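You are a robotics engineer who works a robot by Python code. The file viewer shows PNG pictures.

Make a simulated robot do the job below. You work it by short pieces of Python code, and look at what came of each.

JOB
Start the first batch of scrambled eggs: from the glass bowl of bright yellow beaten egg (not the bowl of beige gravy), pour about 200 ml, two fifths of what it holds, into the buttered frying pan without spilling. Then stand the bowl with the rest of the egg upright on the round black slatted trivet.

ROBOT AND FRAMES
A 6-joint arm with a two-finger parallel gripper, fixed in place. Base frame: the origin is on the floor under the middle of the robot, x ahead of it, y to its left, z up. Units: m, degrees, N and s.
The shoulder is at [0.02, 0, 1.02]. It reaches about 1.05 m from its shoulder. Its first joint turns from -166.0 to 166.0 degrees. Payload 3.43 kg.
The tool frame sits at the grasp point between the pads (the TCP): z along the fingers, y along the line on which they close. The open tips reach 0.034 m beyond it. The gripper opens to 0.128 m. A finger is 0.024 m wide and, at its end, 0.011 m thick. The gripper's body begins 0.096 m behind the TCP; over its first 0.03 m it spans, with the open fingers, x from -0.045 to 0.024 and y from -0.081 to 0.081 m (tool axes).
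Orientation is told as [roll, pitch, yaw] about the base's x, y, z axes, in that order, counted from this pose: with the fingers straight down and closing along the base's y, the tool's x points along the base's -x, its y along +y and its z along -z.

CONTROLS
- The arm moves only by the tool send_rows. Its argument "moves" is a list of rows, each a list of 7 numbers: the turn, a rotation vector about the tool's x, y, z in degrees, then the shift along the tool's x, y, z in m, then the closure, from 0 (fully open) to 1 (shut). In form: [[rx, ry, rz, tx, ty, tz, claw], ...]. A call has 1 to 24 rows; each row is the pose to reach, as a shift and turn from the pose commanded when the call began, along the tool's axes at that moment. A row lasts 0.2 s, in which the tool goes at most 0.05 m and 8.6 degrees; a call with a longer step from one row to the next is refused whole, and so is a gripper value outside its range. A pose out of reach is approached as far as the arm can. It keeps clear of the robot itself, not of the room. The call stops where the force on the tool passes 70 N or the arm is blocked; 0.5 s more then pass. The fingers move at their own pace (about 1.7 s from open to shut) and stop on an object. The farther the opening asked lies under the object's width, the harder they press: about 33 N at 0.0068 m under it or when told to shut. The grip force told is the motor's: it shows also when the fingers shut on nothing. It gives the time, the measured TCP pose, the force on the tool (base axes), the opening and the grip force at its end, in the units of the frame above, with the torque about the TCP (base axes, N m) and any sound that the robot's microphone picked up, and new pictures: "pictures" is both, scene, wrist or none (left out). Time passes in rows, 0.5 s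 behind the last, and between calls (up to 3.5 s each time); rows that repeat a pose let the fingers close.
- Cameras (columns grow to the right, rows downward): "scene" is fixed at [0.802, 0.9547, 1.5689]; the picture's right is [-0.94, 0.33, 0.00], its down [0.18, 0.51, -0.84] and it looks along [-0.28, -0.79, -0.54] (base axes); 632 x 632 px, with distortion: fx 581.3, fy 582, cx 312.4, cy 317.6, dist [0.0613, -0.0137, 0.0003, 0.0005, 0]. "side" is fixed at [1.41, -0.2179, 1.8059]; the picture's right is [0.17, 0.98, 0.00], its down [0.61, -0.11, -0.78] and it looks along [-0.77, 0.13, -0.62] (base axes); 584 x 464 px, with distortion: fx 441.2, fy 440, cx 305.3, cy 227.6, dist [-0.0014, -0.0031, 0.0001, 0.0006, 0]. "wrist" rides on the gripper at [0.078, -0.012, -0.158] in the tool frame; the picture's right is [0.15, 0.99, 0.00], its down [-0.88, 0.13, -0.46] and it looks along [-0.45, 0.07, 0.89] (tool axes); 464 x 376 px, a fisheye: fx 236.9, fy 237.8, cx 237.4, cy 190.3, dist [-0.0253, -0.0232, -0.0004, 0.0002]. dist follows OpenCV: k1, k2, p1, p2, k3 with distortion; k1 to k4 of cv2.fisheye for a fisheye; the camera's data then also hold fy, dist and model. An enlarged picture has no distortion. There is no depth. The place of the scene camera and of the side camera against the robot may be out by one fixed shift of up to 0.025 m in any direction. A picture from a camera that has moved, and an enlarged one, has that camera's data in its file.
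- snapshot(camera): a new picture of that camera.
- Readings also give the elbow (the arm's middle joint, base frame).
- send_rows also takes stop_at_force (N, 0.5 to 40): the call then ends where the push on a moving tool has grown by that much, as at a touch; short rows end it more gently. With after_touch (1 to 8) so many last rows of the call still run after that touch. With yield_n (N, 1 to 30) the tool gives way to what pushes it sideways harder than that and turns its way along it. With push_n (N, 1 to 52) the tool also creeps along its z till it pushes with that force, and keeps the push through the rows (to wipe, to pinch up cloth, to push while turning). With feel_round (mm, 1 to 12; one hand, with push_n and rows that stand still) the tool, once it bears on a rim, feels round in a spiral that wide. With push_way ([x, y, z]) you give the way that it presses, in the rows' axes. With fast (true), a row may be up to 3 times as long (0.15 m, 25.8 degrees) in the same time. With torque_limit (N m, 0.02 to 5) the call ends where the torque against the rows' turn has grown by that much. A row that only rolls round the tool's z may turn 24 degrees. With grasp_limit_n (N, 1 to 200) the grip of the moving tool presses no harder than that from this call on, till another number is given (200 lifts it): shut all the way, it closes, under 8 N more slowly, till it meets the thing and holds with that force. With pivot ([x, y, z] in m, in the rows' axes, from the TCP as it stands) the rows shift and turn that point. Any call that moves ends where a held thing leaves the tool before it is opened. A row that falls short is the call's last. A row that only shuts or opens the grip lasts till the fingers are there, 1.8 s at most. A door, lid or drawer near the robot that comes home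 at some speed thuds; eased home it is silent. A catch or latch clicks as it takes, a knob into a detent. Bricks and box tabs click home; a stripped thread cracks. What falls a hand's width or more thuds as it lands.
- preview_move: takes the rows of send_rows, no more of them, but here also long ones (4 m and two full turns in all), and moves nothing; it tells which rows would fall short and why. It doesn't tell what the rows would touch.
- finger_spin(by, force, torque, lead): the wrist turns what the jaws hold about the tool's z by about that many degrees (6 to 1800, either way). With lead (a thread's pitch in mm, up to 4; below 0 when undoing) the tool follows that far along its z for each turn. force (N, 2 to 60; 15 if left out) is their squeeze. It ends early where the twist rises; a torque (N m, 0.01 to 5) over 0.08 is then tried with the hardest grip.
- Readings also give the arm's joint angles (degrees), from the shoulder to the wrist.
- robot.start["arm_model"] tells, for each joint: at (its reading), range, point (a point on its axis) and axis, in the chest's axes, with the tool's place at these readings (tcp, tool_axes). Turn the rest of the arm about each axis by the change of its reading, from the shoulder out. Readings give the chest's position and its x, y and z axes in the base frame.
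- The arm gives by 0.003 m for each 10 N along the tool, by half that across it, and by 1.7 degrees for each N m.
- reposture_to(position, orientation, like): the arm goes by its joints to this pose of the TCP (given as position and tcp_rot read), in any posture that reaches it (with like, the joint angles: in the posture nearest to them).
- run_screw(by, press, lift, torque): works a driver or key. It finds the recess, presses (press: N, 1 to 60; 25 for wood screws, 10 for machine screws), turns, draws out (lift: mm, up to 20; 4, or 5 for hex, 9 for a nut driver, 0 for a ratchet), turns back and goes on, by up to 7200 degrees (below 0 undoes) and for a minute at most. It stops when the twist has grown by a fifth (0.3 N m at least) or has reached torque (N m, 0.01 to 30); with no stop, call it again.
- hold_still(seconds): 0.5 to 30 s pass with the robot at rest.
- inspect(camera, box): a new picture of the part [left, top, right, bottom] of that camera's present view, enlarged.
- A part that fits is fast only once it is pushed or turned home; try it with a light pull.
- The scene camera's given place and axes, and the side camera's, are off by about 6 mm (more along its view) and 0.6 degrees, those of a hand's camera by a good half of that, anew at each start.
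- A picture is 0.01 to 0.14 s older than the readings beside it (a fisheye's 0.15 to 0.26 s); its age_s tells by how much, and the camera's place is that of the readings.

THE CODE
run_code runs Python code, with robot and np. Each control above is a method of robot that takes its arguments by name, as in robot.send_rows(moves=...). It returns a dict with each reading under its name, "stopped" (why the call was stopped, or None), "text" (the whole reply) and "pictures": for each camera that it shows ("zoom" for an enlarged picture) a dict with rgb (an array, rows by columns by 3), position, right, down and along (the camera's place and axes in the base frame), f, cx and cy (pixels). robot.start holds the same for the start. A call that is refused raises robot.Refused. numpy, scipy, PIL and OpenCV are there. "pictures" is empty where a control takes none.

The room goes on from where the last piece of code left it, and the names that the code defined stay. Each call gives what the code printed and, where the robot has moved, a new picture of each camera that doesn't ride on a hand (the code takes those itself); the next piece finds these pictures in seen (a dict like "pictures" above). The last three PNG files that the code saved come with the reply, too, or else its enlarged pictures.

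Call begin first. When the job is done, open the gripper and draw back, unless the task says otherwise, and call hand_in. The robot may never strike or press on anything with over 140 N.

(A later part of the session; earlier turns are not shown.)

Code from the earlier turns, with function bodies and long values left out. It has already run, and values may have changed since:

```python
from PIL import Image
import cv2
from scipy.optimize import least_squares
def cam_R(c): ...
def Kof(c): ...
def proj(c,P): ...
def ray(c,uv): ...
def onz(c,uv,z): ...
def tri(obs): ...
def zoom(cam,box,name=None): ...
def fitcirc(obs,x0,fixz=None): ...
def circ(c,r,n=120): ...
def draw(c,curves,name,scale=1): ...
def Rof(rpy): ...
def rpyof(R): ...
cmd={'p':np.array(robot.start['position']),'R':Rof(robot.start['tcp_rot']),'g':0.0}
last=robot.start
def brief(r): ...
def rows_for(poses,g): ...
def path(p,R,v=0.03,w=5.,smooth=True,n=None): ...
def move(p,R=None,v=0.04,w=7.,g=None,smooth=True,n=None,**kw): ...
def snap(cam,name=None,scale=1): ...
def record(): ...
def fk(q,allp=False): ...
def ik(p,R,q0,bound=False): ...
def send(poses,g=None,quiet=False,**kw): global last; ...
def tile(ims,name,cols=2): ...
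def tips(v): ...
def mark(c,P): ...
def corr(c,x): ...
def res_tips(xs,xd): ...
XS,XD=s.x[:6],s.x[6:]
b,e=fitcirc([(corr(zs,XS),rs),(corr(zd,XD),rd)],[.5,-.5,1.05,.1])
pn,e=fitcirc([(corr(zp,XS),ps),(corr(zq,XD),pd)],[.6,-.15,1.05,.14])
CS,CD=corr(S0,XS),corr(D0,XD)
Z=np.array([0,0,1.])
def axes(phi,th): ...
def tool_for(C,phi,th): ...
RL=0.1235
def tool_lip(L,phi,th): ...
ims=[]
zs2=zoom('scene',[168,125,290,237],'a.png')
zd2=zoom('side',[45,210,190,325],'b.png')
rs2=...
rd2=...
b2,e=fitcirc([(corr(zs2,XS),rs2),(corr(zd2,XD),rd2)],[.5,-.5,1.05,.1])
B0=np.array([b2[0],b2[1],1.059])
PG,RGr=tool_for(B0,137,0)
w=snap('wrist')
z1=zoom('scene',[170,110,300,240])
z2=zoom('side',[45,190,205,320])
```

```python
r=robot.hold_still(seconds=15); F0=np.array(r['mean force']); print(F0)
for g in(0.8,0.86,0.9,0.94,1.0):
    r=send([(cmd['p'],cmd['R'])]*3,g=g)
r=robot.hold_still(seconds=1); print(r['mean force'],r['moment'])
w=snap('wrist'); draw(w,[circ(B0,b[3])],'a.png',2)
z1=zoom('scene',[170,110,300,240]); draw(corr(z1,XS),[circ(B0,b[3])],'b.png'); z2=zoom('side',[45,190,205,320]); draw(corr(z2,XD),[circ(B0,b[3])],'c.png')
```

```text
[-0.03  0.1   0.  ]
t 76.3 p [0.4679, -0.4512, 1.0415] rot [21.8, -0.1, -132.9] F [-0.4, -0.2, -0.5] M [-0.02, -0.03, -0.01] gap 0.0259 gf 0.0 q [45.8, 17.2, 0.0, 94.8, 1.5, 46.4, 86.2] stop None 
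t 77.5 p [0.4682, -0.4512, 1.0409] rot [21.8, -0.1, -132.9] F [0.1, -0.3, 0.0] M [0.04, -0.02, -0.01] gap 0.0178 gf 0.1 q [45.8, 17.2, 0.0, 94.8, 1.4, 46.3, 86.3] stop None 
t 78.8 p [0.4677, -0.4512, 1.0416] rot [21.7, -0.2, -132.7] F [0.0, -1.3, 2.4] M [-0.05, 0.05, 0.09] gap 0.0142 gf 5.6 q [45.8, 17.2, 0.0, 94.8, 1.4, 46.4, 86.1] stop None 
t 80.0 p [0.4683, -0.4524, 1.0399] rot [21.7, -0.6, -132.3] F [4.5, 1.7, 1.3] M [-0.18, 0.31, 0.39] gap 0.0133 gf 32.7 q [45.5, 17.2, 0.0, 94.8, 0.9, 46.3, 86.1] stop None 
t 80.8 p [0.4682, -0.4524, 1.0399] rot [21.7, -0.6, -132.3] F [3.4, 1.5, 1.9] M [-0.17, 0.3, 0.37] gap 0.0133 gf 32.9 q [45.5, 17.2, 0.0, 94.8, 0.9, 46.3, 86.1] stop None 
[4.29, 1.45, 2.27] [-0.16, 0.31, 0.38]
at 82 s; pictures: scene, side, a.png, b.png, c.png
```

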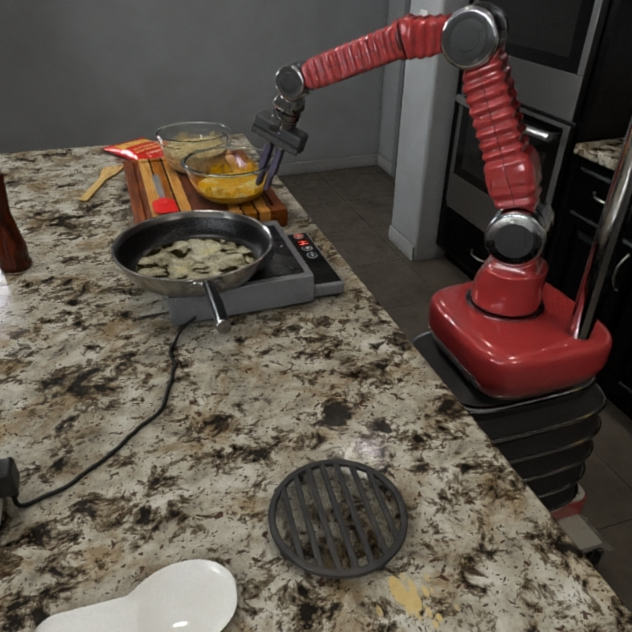

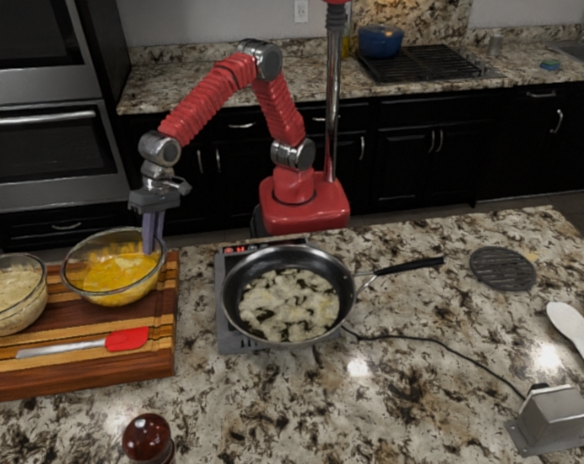

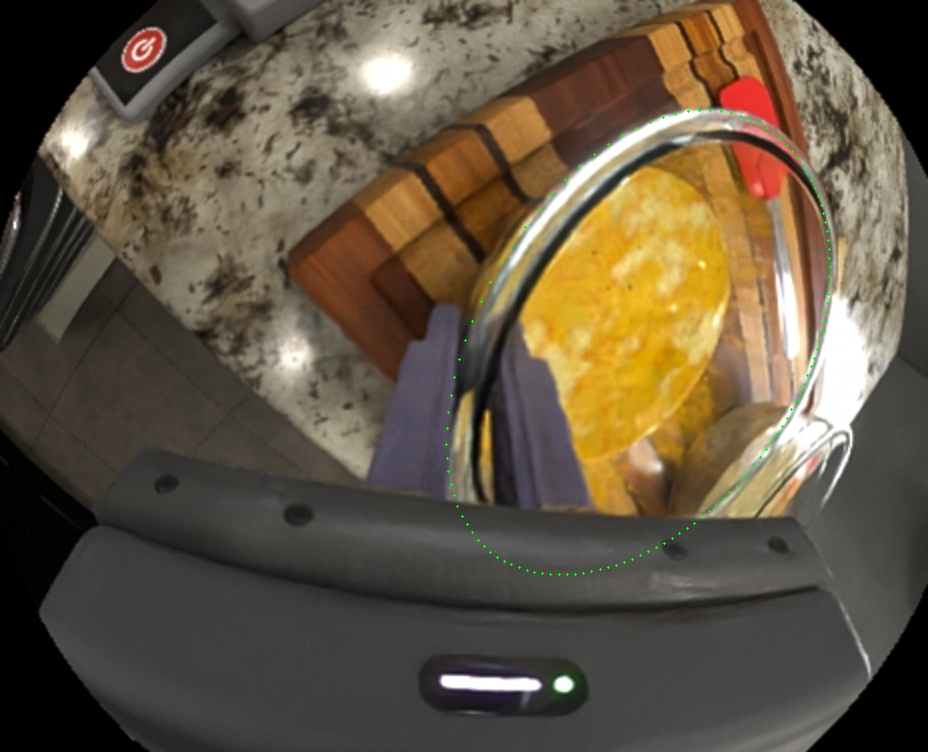

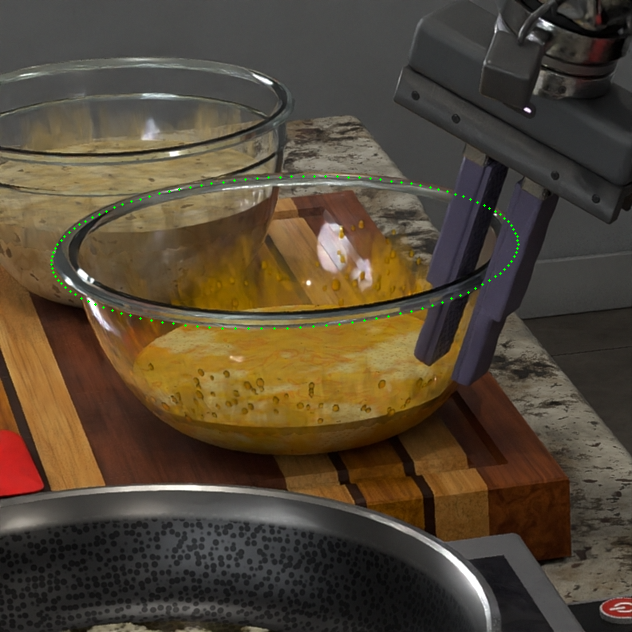

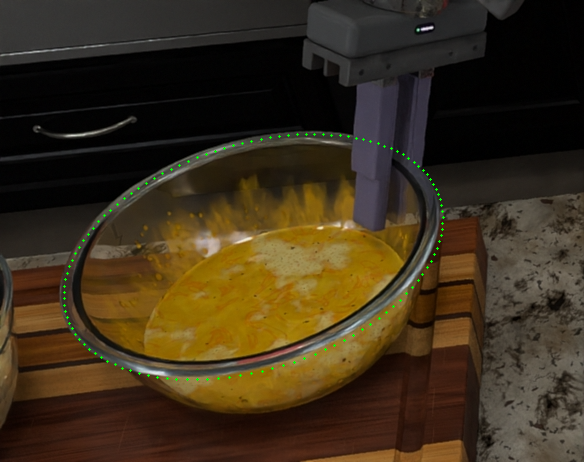

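```python
def bowl_est(r=None):
    r=r or last
    R=Rof(r['tcp_rot']); p=np.array(r['position'])
    return p+R@Cb, R@Nb
Cb=RGr.T@(B0-PG); Nb=RGr.T@Z
def rim_pts(C,n,r=0.1247,k=120):
    e1=np.cross(n,[1,0,0]); e1/=np.linalg.norm(e1); e2=np.cross(n,e1); a=np.linspace(0,2*np.pi,k)
    return C+r*(np.outer(np.cos(a),e1)+np.outer(np.sin(a),e2))
def hold(s):
    global last
    last=robot.hold_still(seconds=s); print('hold t',last['time'],'meanF',last['mean force'],'M',last['moment'],'gap',last['finger_gap'],'p',last['position'],last['tcp_rot'],[ (k,last[k]) for k in last if 'sound' in k or 'heard' in k]); return last
def look(h=70):
    C,n=bowl_est(); P=rim_pts(C,n)
    w=snap('wrist'); draw(w,[P],'a.png',2); out=[w]
    for cam,c,X,W,H,nm,hh in(('scene',CS,XS,632,632,'b.png',h),('side',CD,XD,584,464,'c.png',h+15)):
        u=proj(c,C-0.03*Z)[0]; x=int(np.clip(u[0],hh,W-hh)); y=int(np.clip(u[1],hh*.8,H-hh*.8))
        z=corr(zoom(cam,[x-hh,int(y-hh*.8),x+hh,int(y+hh*.8)]),X); draw(z,[P],nm); out.append(z)
    return out
move(PG+[0,0,0.008],n=6); move(PG+[0,0,0.028],n=8)
hold(3); L=look()
```

```text
t 83.1 p [0.4671, -0.4522, 1.0436] rot [21.2, -0.1, -132.4] F [1.8, -1.0, -6.9] M [0.18, 0.19, 0.28] gap 0.0133 gf 33.2 q [45.8, 17.2, 0.0, 94.1, 1.5, 47.5, 85.8] stop None 
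t 85.2 p [0.4659, -0.4513, 1.0684] rot [21.3, -0.1, -133.0] F [-0.1, 0.2, -13.6] M [1.04, 1.02, -0.02] gap 0.0134 gf 33.0 q [45.8, 16.0, 0.0, 92.3, 1.1, 50.3, 86.8] stop None 
hold t 88.2 meanF [0.07, 0.2, -13.41] M [1.06, 1.02, 0.02] gap 0.0134 p [0.4658, -0.4516, 1.067] [21.8, -0.2, -133.0] []
at 88 s; pictures: scene, side, a.png, b.png, c.png
```

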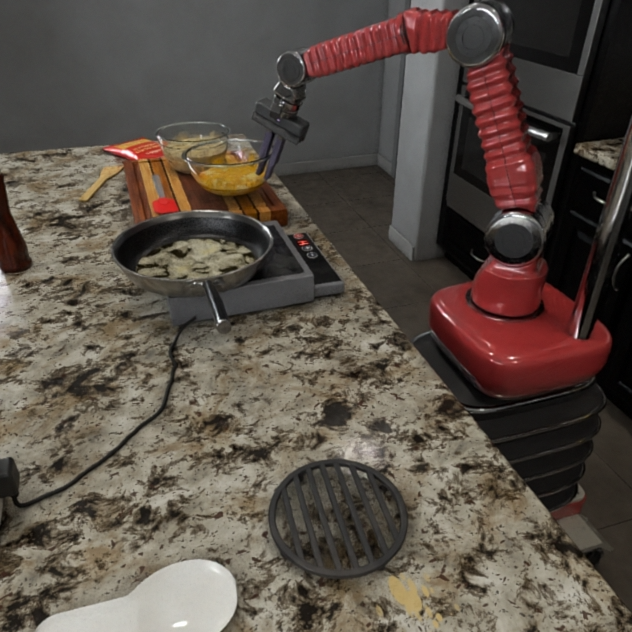

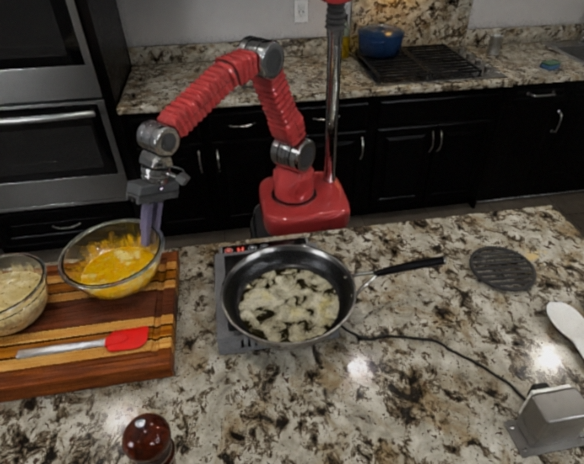

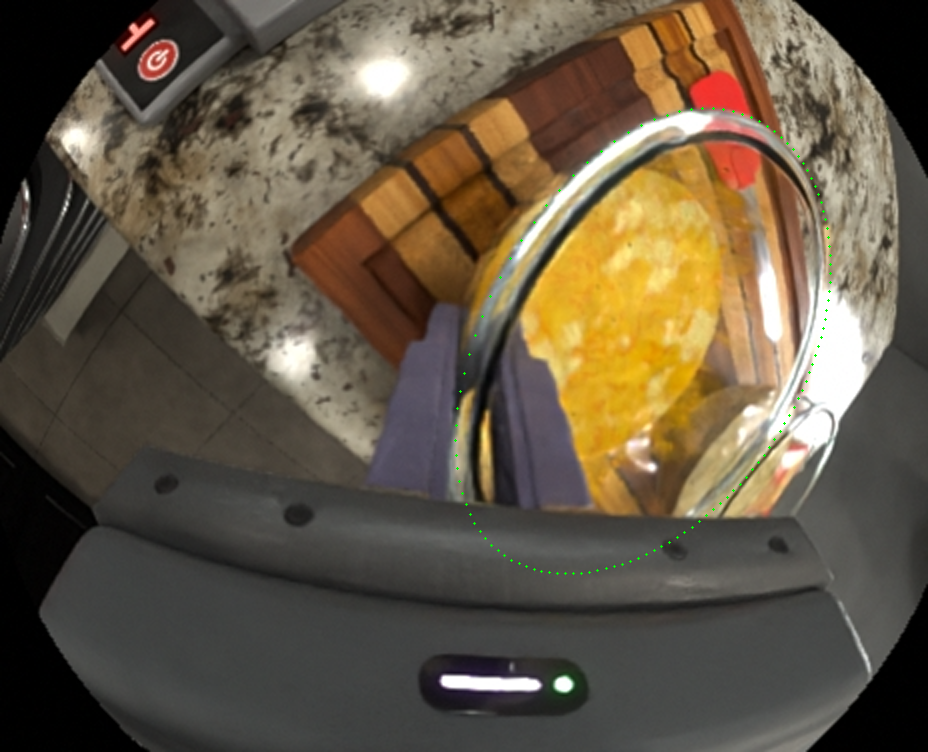

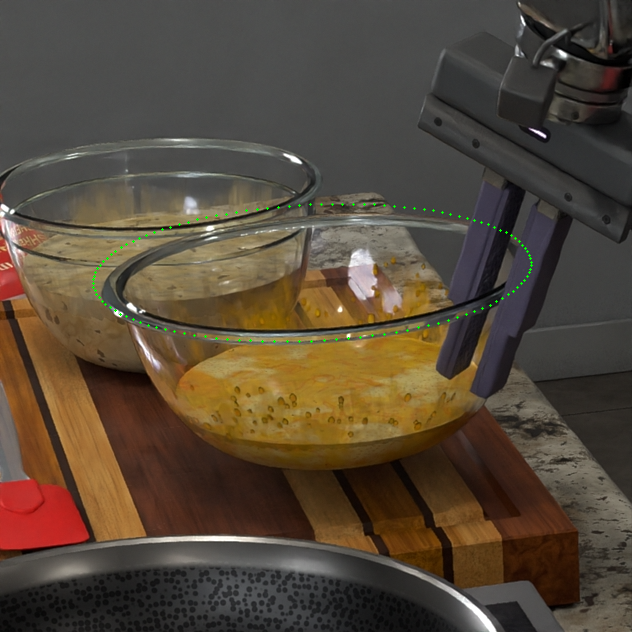

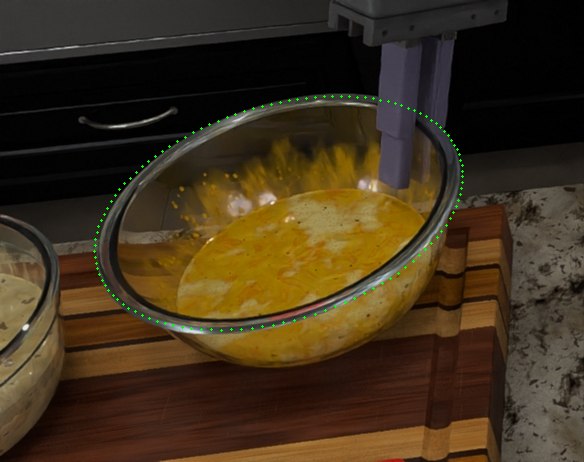

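```python
r=hold(20); W0=[r['mean force'][2]]
L2=look()
d=np.abs(L2[0]['rgb'].astype(int)-L[0]['rgb'].astype(int)).clip(0,80)*3
Image.fromarray(cv2.resize(d.astype(np.uint8),None,fx=2,fy=2)).save('a.png')
```

```text
hold t 108.2 meanF [0.05, 0.04, -13.5] M [1.01, 0.99, 0.02] gap 0.0134 p [0.4658, -0.4516, 1.067] [21.8, -0.2, -133.0] []
at 108 s; pictures: scene, side, b.png, c.png, a.png
```

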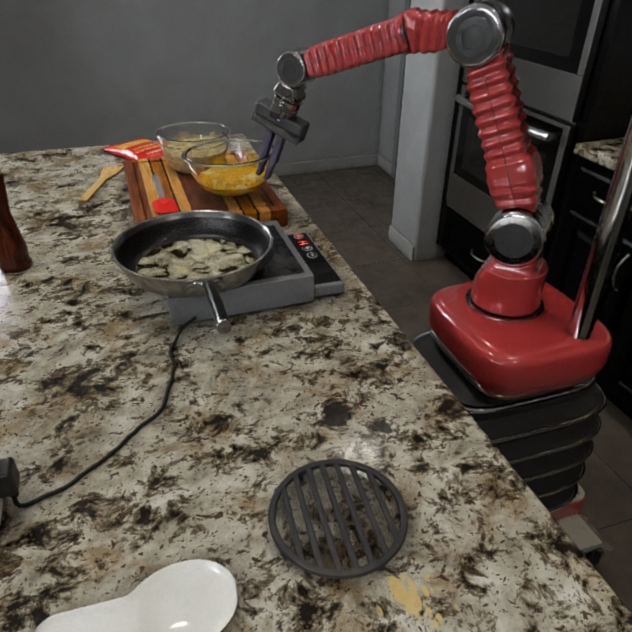

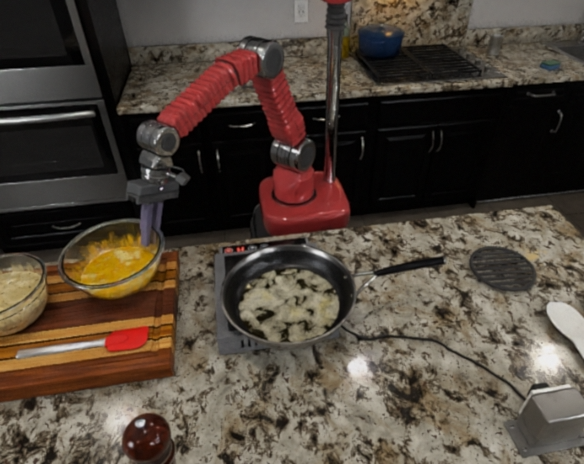

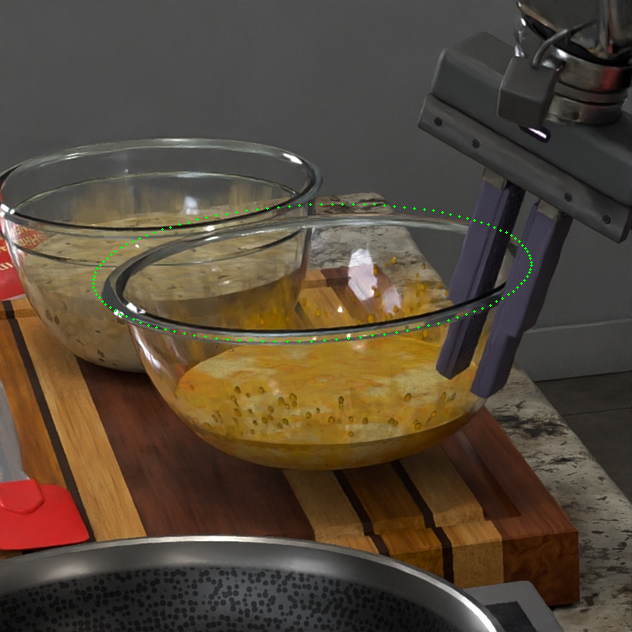

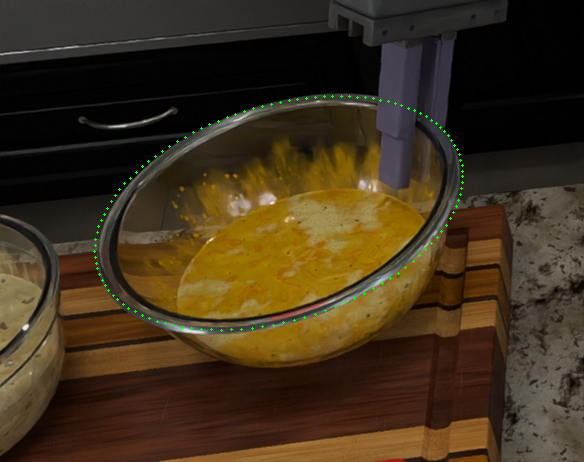

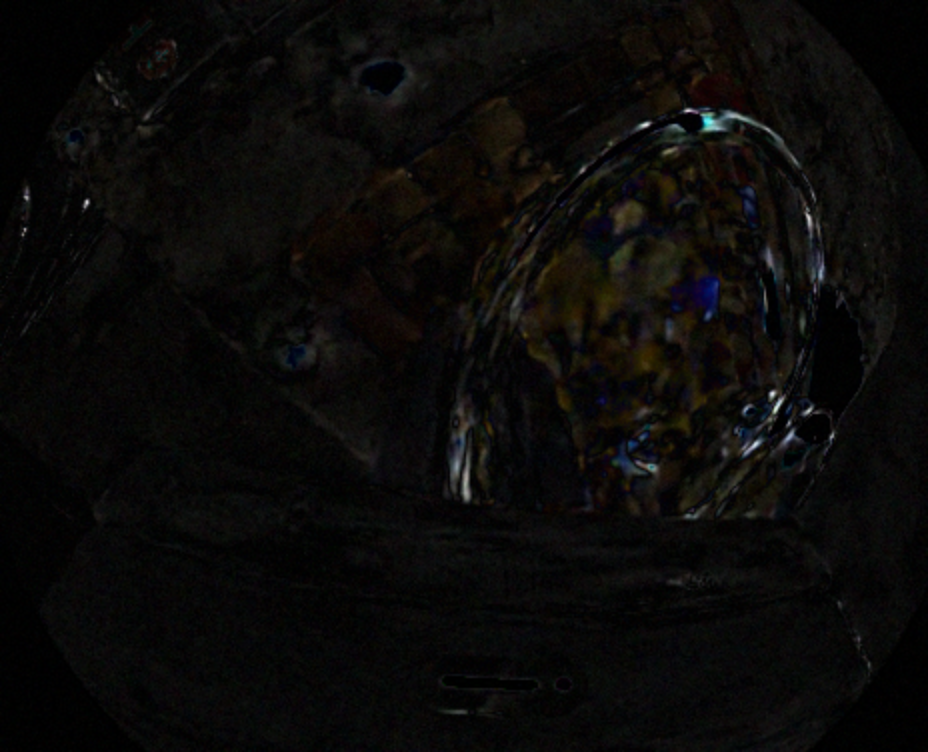

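```python
def fitrim(obs,C0,n0,r=0.1247):
    e1=np.cross(n0,[1,0,0]); e1/=np.linalg.norm(e1); e2=np.cross(n0,e1)
    def un(x): n=n0+x[3]*e1+x[4]*e2; return C0+x[:3],n/np.linalg.norm(n)
    def res(x):
        C,n=un(x); P=rim_pts(C,n,r,1500); o=[]
        for c,pts in obs:
            U=proj(c,P); o+=[np.linalg.norm(U-np.array(q),axis=1).min() for q in pts]
        return np.array(o)
    s=least_squares(res,np.zeros(5),x_scale=[.001]*3+[.01]*2,diff_step=None); return un(s.x),s.fun.round(1)
C,n=bowl_est()
(C1,n1),e=fitrim([(L2[1],[(103,298),(340,213),(200,233),(140,258),(440,219),(260,341),(180,334),(400,330),(125,318),(490,303)]),(L2[2],[(99,255),(461,172),(335,96),(220,333),(150,170),(240,116),(430,247),(370,290),(290,323),(150,320),(112,291)])],C,n)
print(C1-C,n1,e); Rm=Rof(last['tcp_rot']); print(Rm.T@(C1-last['position']),Rm.T@n1,Cb,Nb)
prof=np.array([(0,-.100),(.045,-.100),(.0625,-.094),(.0722,-.089),(.085,-.079),(.0944,-.069),(.1004,-.059),(.1058,-.049),(.1095,-.039),(.1122,-.029),(.1142,-.019),(.116,-.006),(.1247,-.003),(.1247,.002)])
inner=np.array([(.04,-.095),(.060,-.090),(.0695,-.085),(.082,-.076),(.091,-.0665),(.0966,-.057),(.102,-.048),(.1055,-.038),(.108,-.028),(.110,-.019),(.112,-.004),(.114,.002)])
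def vol(th):
    hs=np.linspace(-.095,.002,400); r=np.interp(hs,inner[:,1],inner[:,0]); t=np.radians(th)
    lev=-.115*np.sin(t)+.002*np.cos(t); d=np.clip((hs*np.cos(t)-lev)/np.sin(t)/r,-1,1)
    return (r*r*(np.arccos(d)-d*np.sqrt(1-d*d))).sum()*(hs[1]-hs[0])*1e6
hs=np.linspace(-.095,-.0665,100); print('V0',(np.pi*np.interp(hs,inner[:,1],inner[:,0])**2).mean()*.0285*1e6)
print([(th,round(vol(th))) for th in range(30,66,2)])
from scipy.spatial import cKDTree
pp=np.array([np.interp(np.linspace(0,len(prof)-1,70),np.arange(len(prof)),prof[:,k]) for k in(0,1)]).T
def surf(C,n): return np.vstack([rim_pts(C+h*n,n,max(r,1e-4),120) for r,h in pp])
panT=cKDTree(np.vstack([circ([pn[0],pn[1],1.041],r,400) for r in(.153,.16)]))
PHI=-105
for th in(0,15,25,30,35,40,45,50,55):
    o=[]
    for lz in(1.07,1.08,1.09,1.10,1.12,1.14,1.16,1.18):
        u,n=axes(PHI,th); C=np.array([.665,-.135,lz])+RL*u; S=surf(C,n); o.append((round(panT.query(S)[0].min()*1000),round(S[:,2].min(),3)))
    p,R=tool_lip([.665,-.135,1.09],PHI,th); print(th,[(a,float(c)) for a,c in o],round(np.linalg.norm(p-.251*R[:,2]-[.021,0,1.02]),3))
```

```text
[-0.00346984  0.00013062 -0.00379066] [ 0.0199218  -0.03598946  0.99915358] [1.4 2.6 1.3 3.1 0.3 0.1 0.6 0.4 0.9 1.6 1.3 1.6 1.5 0.4 2.3 1.5 2.7 0.3
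 0.1 0.6 0.6]
[-0.00225764  0.10621088  0.02594019] [-0.01622201  0.40735212 -0.9131271 ] [1.31420470e-17 1.10060457e-01 2.33887761e-02] [ 2.77555756e-17  3.74606593e-01 -9.27183855e-01]
V0 491.38710759528635
[(30, 800), (32, 705), (34, 619), (36, 541), (38, 472), (40, 409), (42, 353), (44, 303), (46, 258), (48, 218), (50, 182), (52, 150), (54, 122), (56, 98), (58, 77), (60, 58), (62, 43), (64, 31)]
0 [(1, 0.97), (1, 0.98), (1, 0.99), (0, 1.0), (1, 1.02), (1, 1.04), (19, 1.06), (39, 1.08)] 0.773
15 [(1, 0.994), (1, 1.004), (1, 1.014), (1, 1.024), (6, 1.044), (26, 1.064), (45, 1.084), (65, 1.104)] 0.783
25 [(1, 1.011), (1, 1.021), (1, 1.031), (3, 1.041), (23, 1.061), (42, 1.081), (62, 1.101), (82, 1.121)] 0.789
30 [(1, 1.019), (1, 1.029), (3, 1.039), (12, 1.049), (32, 1.069), (51, 1.089), (71, 1.109), (90, 1.129)] 0.792
35 [(1, 1.027), (2, 1.037), (11, 1.047), (21, 1.057), (40, 1.077), (59, 1.097), (79, 1.117), (98, 1.137)] 0.795
40 [(1, 1.034), (10, 1.044), (19, 1.054), (29, 1.064), (48, 1.084), (68, 1.104), (87, 1.124), (106, 1.144)] 0.797
45 [(9, 1.041), (18, 1.051), (28, 1.061), (37, 1.071), (56, 1.091), (75, 1.111), (95, 1.131), (114, 1.151)] 0.799
50 [(17, 1.048), (26, 1.058), (36, 1.068), (45, 1.078), (64, 1.098), (83, 1.118), (103, 1.138), (122, 1.158)] 0.801
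55 [(25, 1.054), (34, 1.064), (44, 1.074), (53, 1.084), (72, 1.104), (91, 1.124), (110, 1.144), (130, 1.164)] 0.803
at 108 s; pictures: none, as the robot has not moved
```

```python
Cb=np.array([-.001,.1062,.0259]); Nb=np.array([0,np.sin(np.radians(24)),-np.cos(np.radians(24))])
G={'a':24.,'r':.1076,'h':-.0195}
for phi in(-105,-112,-120):
  for Lp in([.66,-.135],[.65,-.13]):
    o=[]
    for th,lz in((0,1.17),(20,1.128),(30,1.107),(37,1.095),(42,1.088),(48,1.083)):
        p,R=tool_lip(Lp+[lz],phi,th); q,e=ik(p,R,[25,25,0,55,0,95,0]); u,n=axes(phi,th); S=surf(np.array(Lp+[lz])+RL*u,n)
        o.append((th,round(float(np.linalg.norm(p-.251*R[:,2]-[.021,0,1.02])),3),float(q[3]),float(q[5]),round(panT.query(S)[0].min()*1000)))
    print(phi,Lp,o)
```

```text
-105 [0.66, -0.135] [(0, 0.802, 19.1, 115.5, 29), (20, 0.802, 19.5, 112.9, 22), (30, 0.798, 25.6, 108.8, 18), (37, 0.795, 28.5, 107.1, 18), (42, 0.794, 29.9, 106.4, 20), (48, 0.794, 30.2, 106.7, 25)]
-105 [0.65, -0.13] [(0, 0.793, 30.9, 110.5, 29), (20, 0.793, 30.8, 107.7, 21), (30, 0.789, 34.0, 105.1, 18), (37, 0.786, 35.8, 104.0, 18), (42, 0.785, 36.8, 103.6, 19), (48, 0.784, 36.9, 104.1, 24)]
-112 [0.66, -0.135] [(0, 0.769, 45.6, 102.3, 29), (20, 0.778, 40.8, 103.0, 21), (30, 0.78, 39.9, 103.3, 18), (37, 0.781, 38.9, 104.2, 17), (42, 0.783, 37.8, 105.3, 19), (48, 0.787, 35.3, 107.5, 24)]
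-112 [0.65, -0.13] [(0, 0.759, 50.0, 100.7, 29), (20, 0.769, 45.6, 101.0, 21), (30, 0.77, 44.8, 101.3, 17), (37, 0.772, 43.9, 102.3, 17), (42, 0.774, 43.0, 103.3, 18), (48, 0.778, 40.9, 105.5, 23)]
-120 [0.66, -0.135] [(0, 0.729, 61.2, 93.9, 29), (20, 0.75, 53.7, 97.4, 21), (30, 0.759, 50.3, 100.1, 17), (37, 0.765, 47.2, 102.8, 17), (42, 0.771, 44.6, 105.2, 18), (48, 0.779, 40.1, 109.0, 23)]
-120 [0.65, -0.13] [(0, 0.72, 64.3, 93.0, 29), (20, 0.741, 57.2, 96.2, 20), (30, 0.749, 54.0, 98.7, 16), (37, 0.756, 51.2, 101.4, 16), (42, 0.762, 48.8, 103.7, 17), (48, 0.77, 44.9, 107.3, 22)]
at 108 s; pictures: none, as the robot has not moved
```

```python
def ease(n): s=np.arange(1,n+1)/n; return (1-np.cos(np.pi*s))/2
st={'C':np.array([.546,-.527,1.175]),'phi':137.}
p,R=tool_for(st['C'],137,0); r=move(p,R,n=16)
def carry(C,phi,n=24):
    C=np.array(C,float); poses=[tool_for(st['C']+(C-st['C'])*t,st['phi']+(phi-st['phi'])*t,0) for t in ease(n)]
    q=last['joint angles']
    for p,R in poses[::6]+poses[-1:]:
        q,e=ik(p,R,q,bound=True); assert e<.01,(q,e)
    r=send(poses); st['C']=C; st['phi']=phi; assert not r.get('bad'); return r
PHI=240.; LXY=np.array([.66,-.138]); u,_=axes(PHI,0); CP=np.r_[LXY,1.175]+RL*u
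carry((st['C']+CP)/2,188.); carry(CP,PHI)
hold(2); L=look(90)
```

```text
t 112.3 p [0.4687, -0.4551, 1.1577] rot [23.8, -0.2, -133.0] F [0.5, 0.2, -14.3] M [1.02, 1.01, 0.03] gap 0.0134 gf 33.1 q [45.9, 13.7, 0.0, 83.3, 1.3, 59.3, 86.6] stop None 
t 118.2 p [0.4649, -0.4031, 1.1566] rot [23.8, 0.2, -81.6] F [-0.9, 0.1, -13.4] M [-0.08, 1.48, 0.11] gap 0.0134 gf 33.3 q [50.6, 14.4, 0.0, 82.5, 21.4, 71.7, 26.4] stop None 
t 124.1 p [0.5426, -0.3394, 1.1576] rot [23.8, -0.1, -30.0] F [-0.4, 0.5, -14.3] M [-1.23, 0.82, -0.01] gap 0.0134 gf 33.1 q [42.2, 30.1, 0.0, 59.5, 23.5, 95.2, -11.0] stop None 
hold t 126.1 meanF [0.16, -0.03, -13.43] M [-1.2, 0.8, -0.02] gap 0.0134 p [0.5425, -0.3394, 1.1575] [23.8, -0.1, -30.0] []
at 126 s; pictures: scene, side, a.png, b.png, c.png
```

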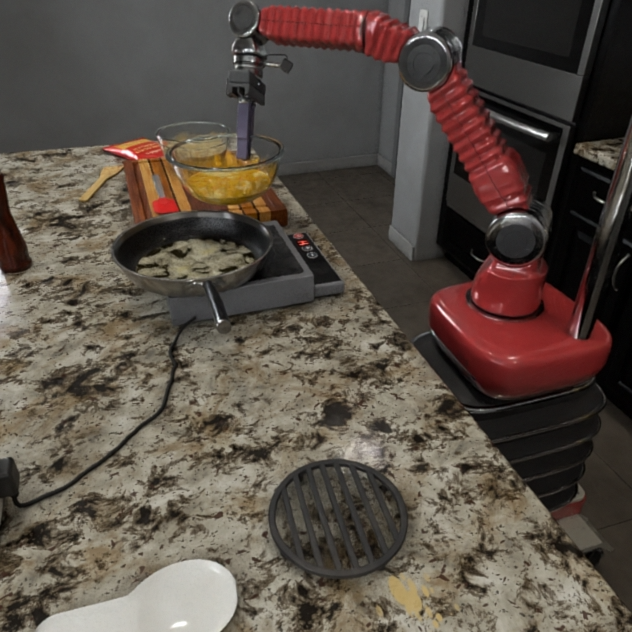

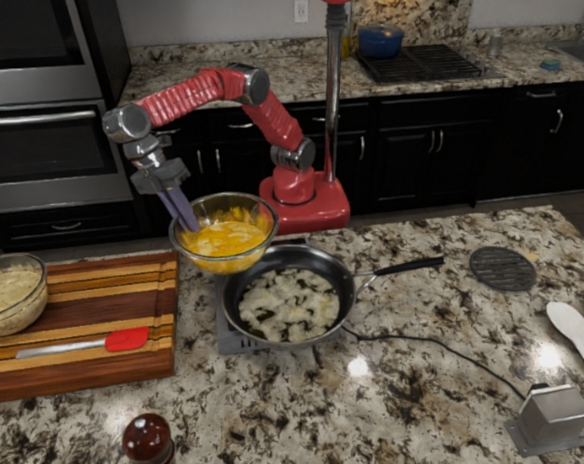

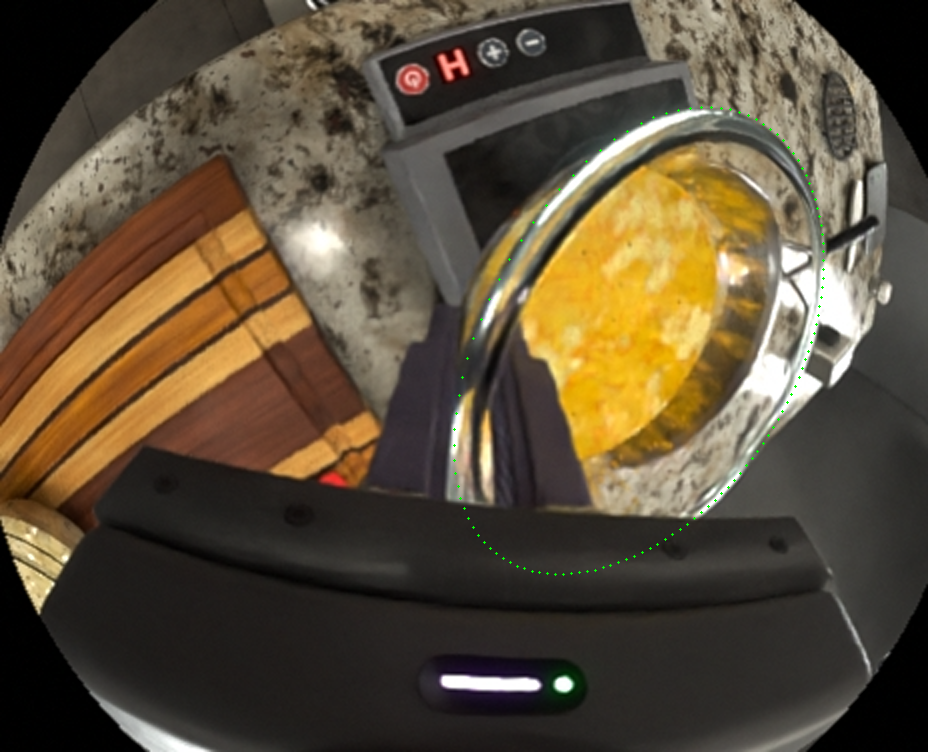

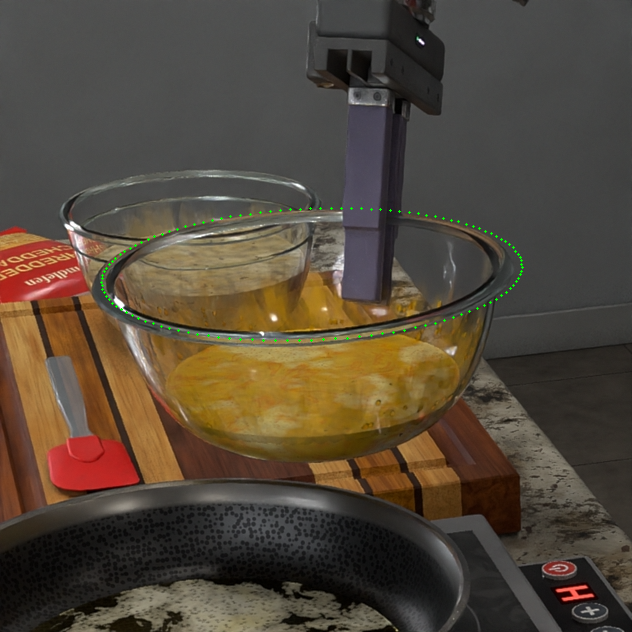

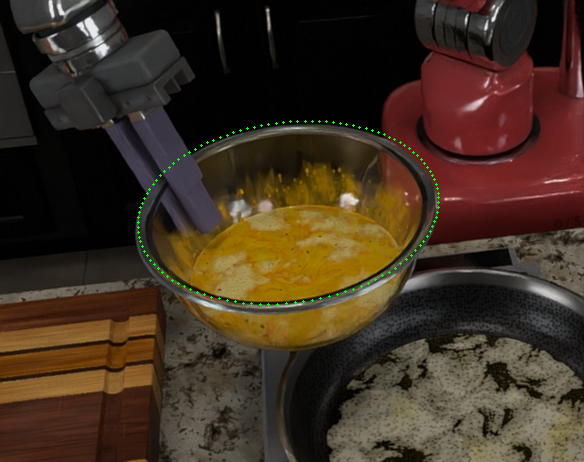

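```python
def lz(th): return np.interp(th,[0,20,30,37,42,48,55],[1.175,1.134,1.113,1.100,1.093,1.088,1.085])
st['th']=0.
def tilt(th,n,extra=0,smooth=True,**kw):
    s=ease(n) if smooth else np.arange(1,n+1)/n
    ths=list(st['th']+(th-st['th'])*s)+[th]*extra
    r=send([tool_lip(np.r_[LXY,lz(t)],PHI,t) for t in ths],**kw); st['th']=th; assert not r.get('bad'); return r
def look2(mark=False):
    C,n=bowl_est(); P=[rim_pts(C,n)] if mark else []
    w=snap('wrist'); draw(w,P,'a.png',2)
    z=corr(zoom('scene',[105,105,305,305]),XS); draw(z,P,'b.png')
    z2=corr(zoom('side',[150,175,370,355]),XD); draw(z2,P,'c.png')
    return w,z,z2
tilt(30,24)
hold(1); r=hold(12); W0.append(r['mean force'][2]); L=look2(True)
```

```text
t 131.8 p [0.5543, -0.3213, 1.2121] rot [-5.8, 0.1, -29.6] F [0.4, 0.0, -13.2] M [-1.05, 0.68, 0.02] gap 0.0133 gf 33.0 q [28.6, 30.7, 0.0, 47.4, -6.0, 101.9, -0.2] stop None 
hold t 133.1 meanF [0.09, -0.14, -13.77] M [-1.05, 0.68, -0.02] gap 0.0133 p [0.5542, -0.3214, 1.212] [-5.8, 0.1, -29.6] []
hold t 145.1 meanF [-0.03, 0.02, -13.53] M [-1.04, 0.65, 0.02] gap 0.0133 p [0.5542, -0.3214, 1.212] [-5.8, 0.1, -29.6] []
at 145 s; pictures: scene, side, a.png, b.png, c.png
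```

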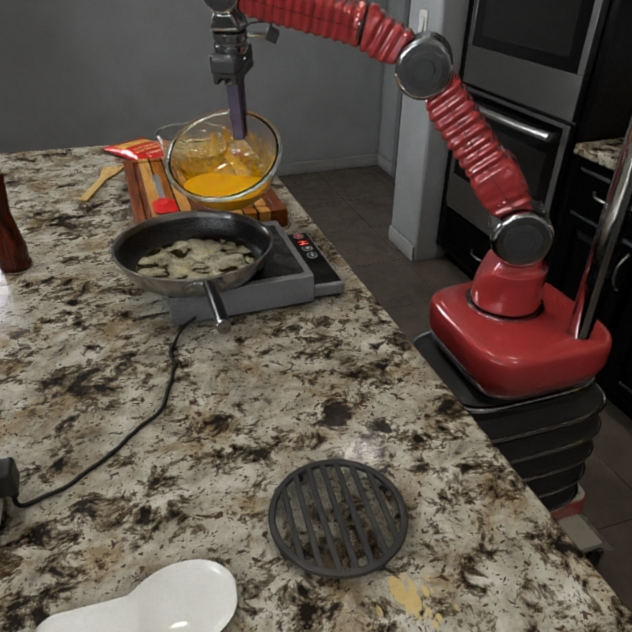

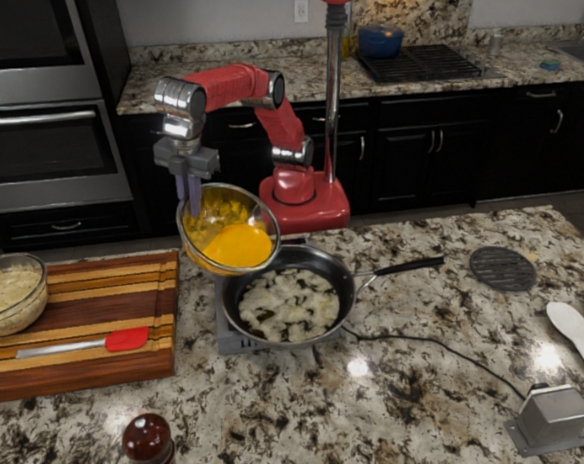

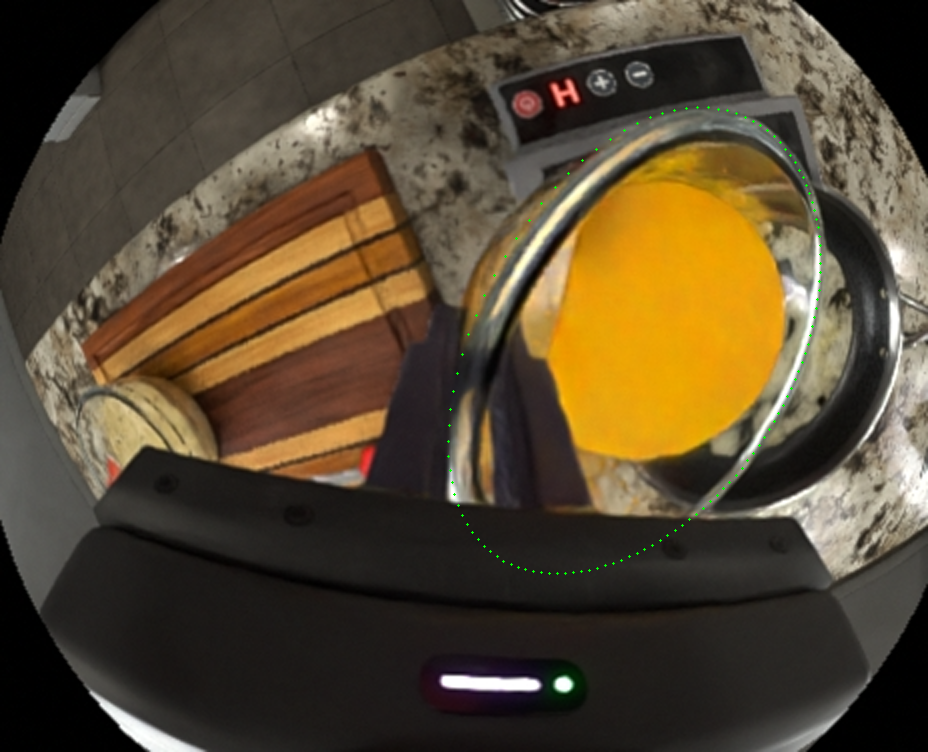

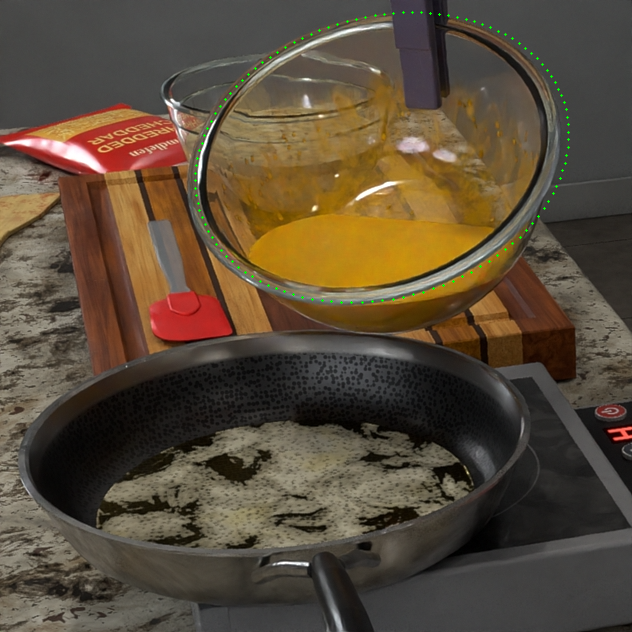

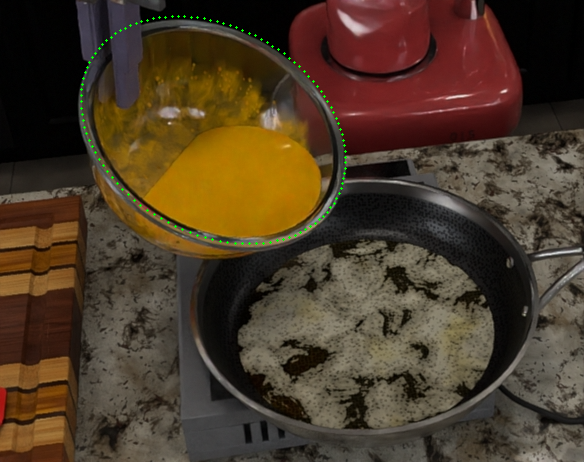

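```python
LXY=np.array([.663,-.122])
for th in(30,41,48):
    p,R=tool_lip(np.r_[LXY,lz(th)],PHI,th); print(ik(p,R,last['joint angles'],bound=True))
p,R=tool_lip(np.r_[LXY,lz(30)],PHI,30); move(p,R,n=8)
tilt(35,8)
tilt(41,8)
fr=[]
for i in range(3):
    hold(1); fr.append(zoom('scene',[135,130,295,290])['rgb']); fr.append(zoom('side',[175,195,345,335])['rgb'])
tilt(31,6)
hold(1); r=hold(8); print('poured ml',(r['mean force'][2]+13.51)/9.81/1.03*1000)
L=look2(); tile([f[::1,::1] for f in fr],'a.png',2)
```

```text
(array([ 27.1,  29.4,   0. ,  50. ,  -6.1, 100.9,   1.8]), 0.0)
(array([ 20.7,  31.9,   0. ,  44.4, -17.4, 105.8,   4.9]), 0.0)
(array([ 16.5,  34.8,   0. ,  38.8, -25. , 110.4,   5.5]), 0.0)
t 146.8 p [0.5575, -0.3055, 1.2112] rot [-6.1, 0.0, -29.6] F [0.5, 0.8, -13.0] M [-1.05, 0.64, 0.02] gap 0.0133 gf 32.9 q [27.2, 29.5, 0.0, 49.4, -6.1, 101.2, 1.2] stop None 
t 149.1 p [0.5628, -0.2961, 1.2199] rot [-11.0, 0.0, -29.9] F [0.7, -0.1, -12.7] M [-0.97, 0.68, -0.02] gap 0.0133 gf 33.1 q [24.3, 30.7, 0.0, 46.7, -11.2, 103.5, 3.1] stop None 
t 151.2 p [0.5687, -0.284, 1.2323] rot [-16.8, 0.0, -29.8] F [0.5, 0.4, -14.0] M [-0.85, 0.57, 0.04] gap 0.0133 gf 32.9 q [20.8, 32.0, 0.0, 43.7, -17.2, 106.3, 4.5] stop None 
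hold t 152.4 meanF [-0.04, -0.12, -13.28] M [-0.87, 0.59, -0.02] gap 0.0133 p [0.5684, -0.2844, 1.2318] [-17.1, 0.0, -30.0] []
hold t 154.6 meanF [0.04, 0.01, -12.96] M [-0.86, 0.56, -0.02] gap 0.0133 p [0.5684, -0.2843, 1.2319] [-17.0, -0.1, -30.0] []
hold t 156.6 meanF [-0.11, 0.02, -13.04] M [-0.86, 0.55, 0.0] gap 0.0133 p [0.5683, -0.2843, 1.2319] [-17.0, -0.1, -30.0] []
t 159.4 p [0.5581, -0.3033, 1.2141] rot [-7.4, 0.1, -29.8] F [0.3, -0.7, -13.1] M [-0.98, 0.62, -0.02] gap 0.0133 gf 32.4 q [26.5, 29.9, 0.0, 48.5, -7.6, 102.1, 1.8] stop None 
hold t 160.6 meanF [-0.24, -0.11, -12.98] M [-0.97, 0.61, 0.01] gap 0.0133 p [0.5581, -0.3032, 1.2141] [-7.5, 0.1, -29.8] []
hold t 168.6 meanF [-0.01, -0.04, -12.96] M [-0.96, 0.63, 0.0] gap 0.0133 p [0.5581, -0.3032, 1.2141] [-7.5, 0.1, -29.8] []
poured ml 54.43227140920191
at 169 s; pictures: scene, side, b.png, c.png, a.png
```

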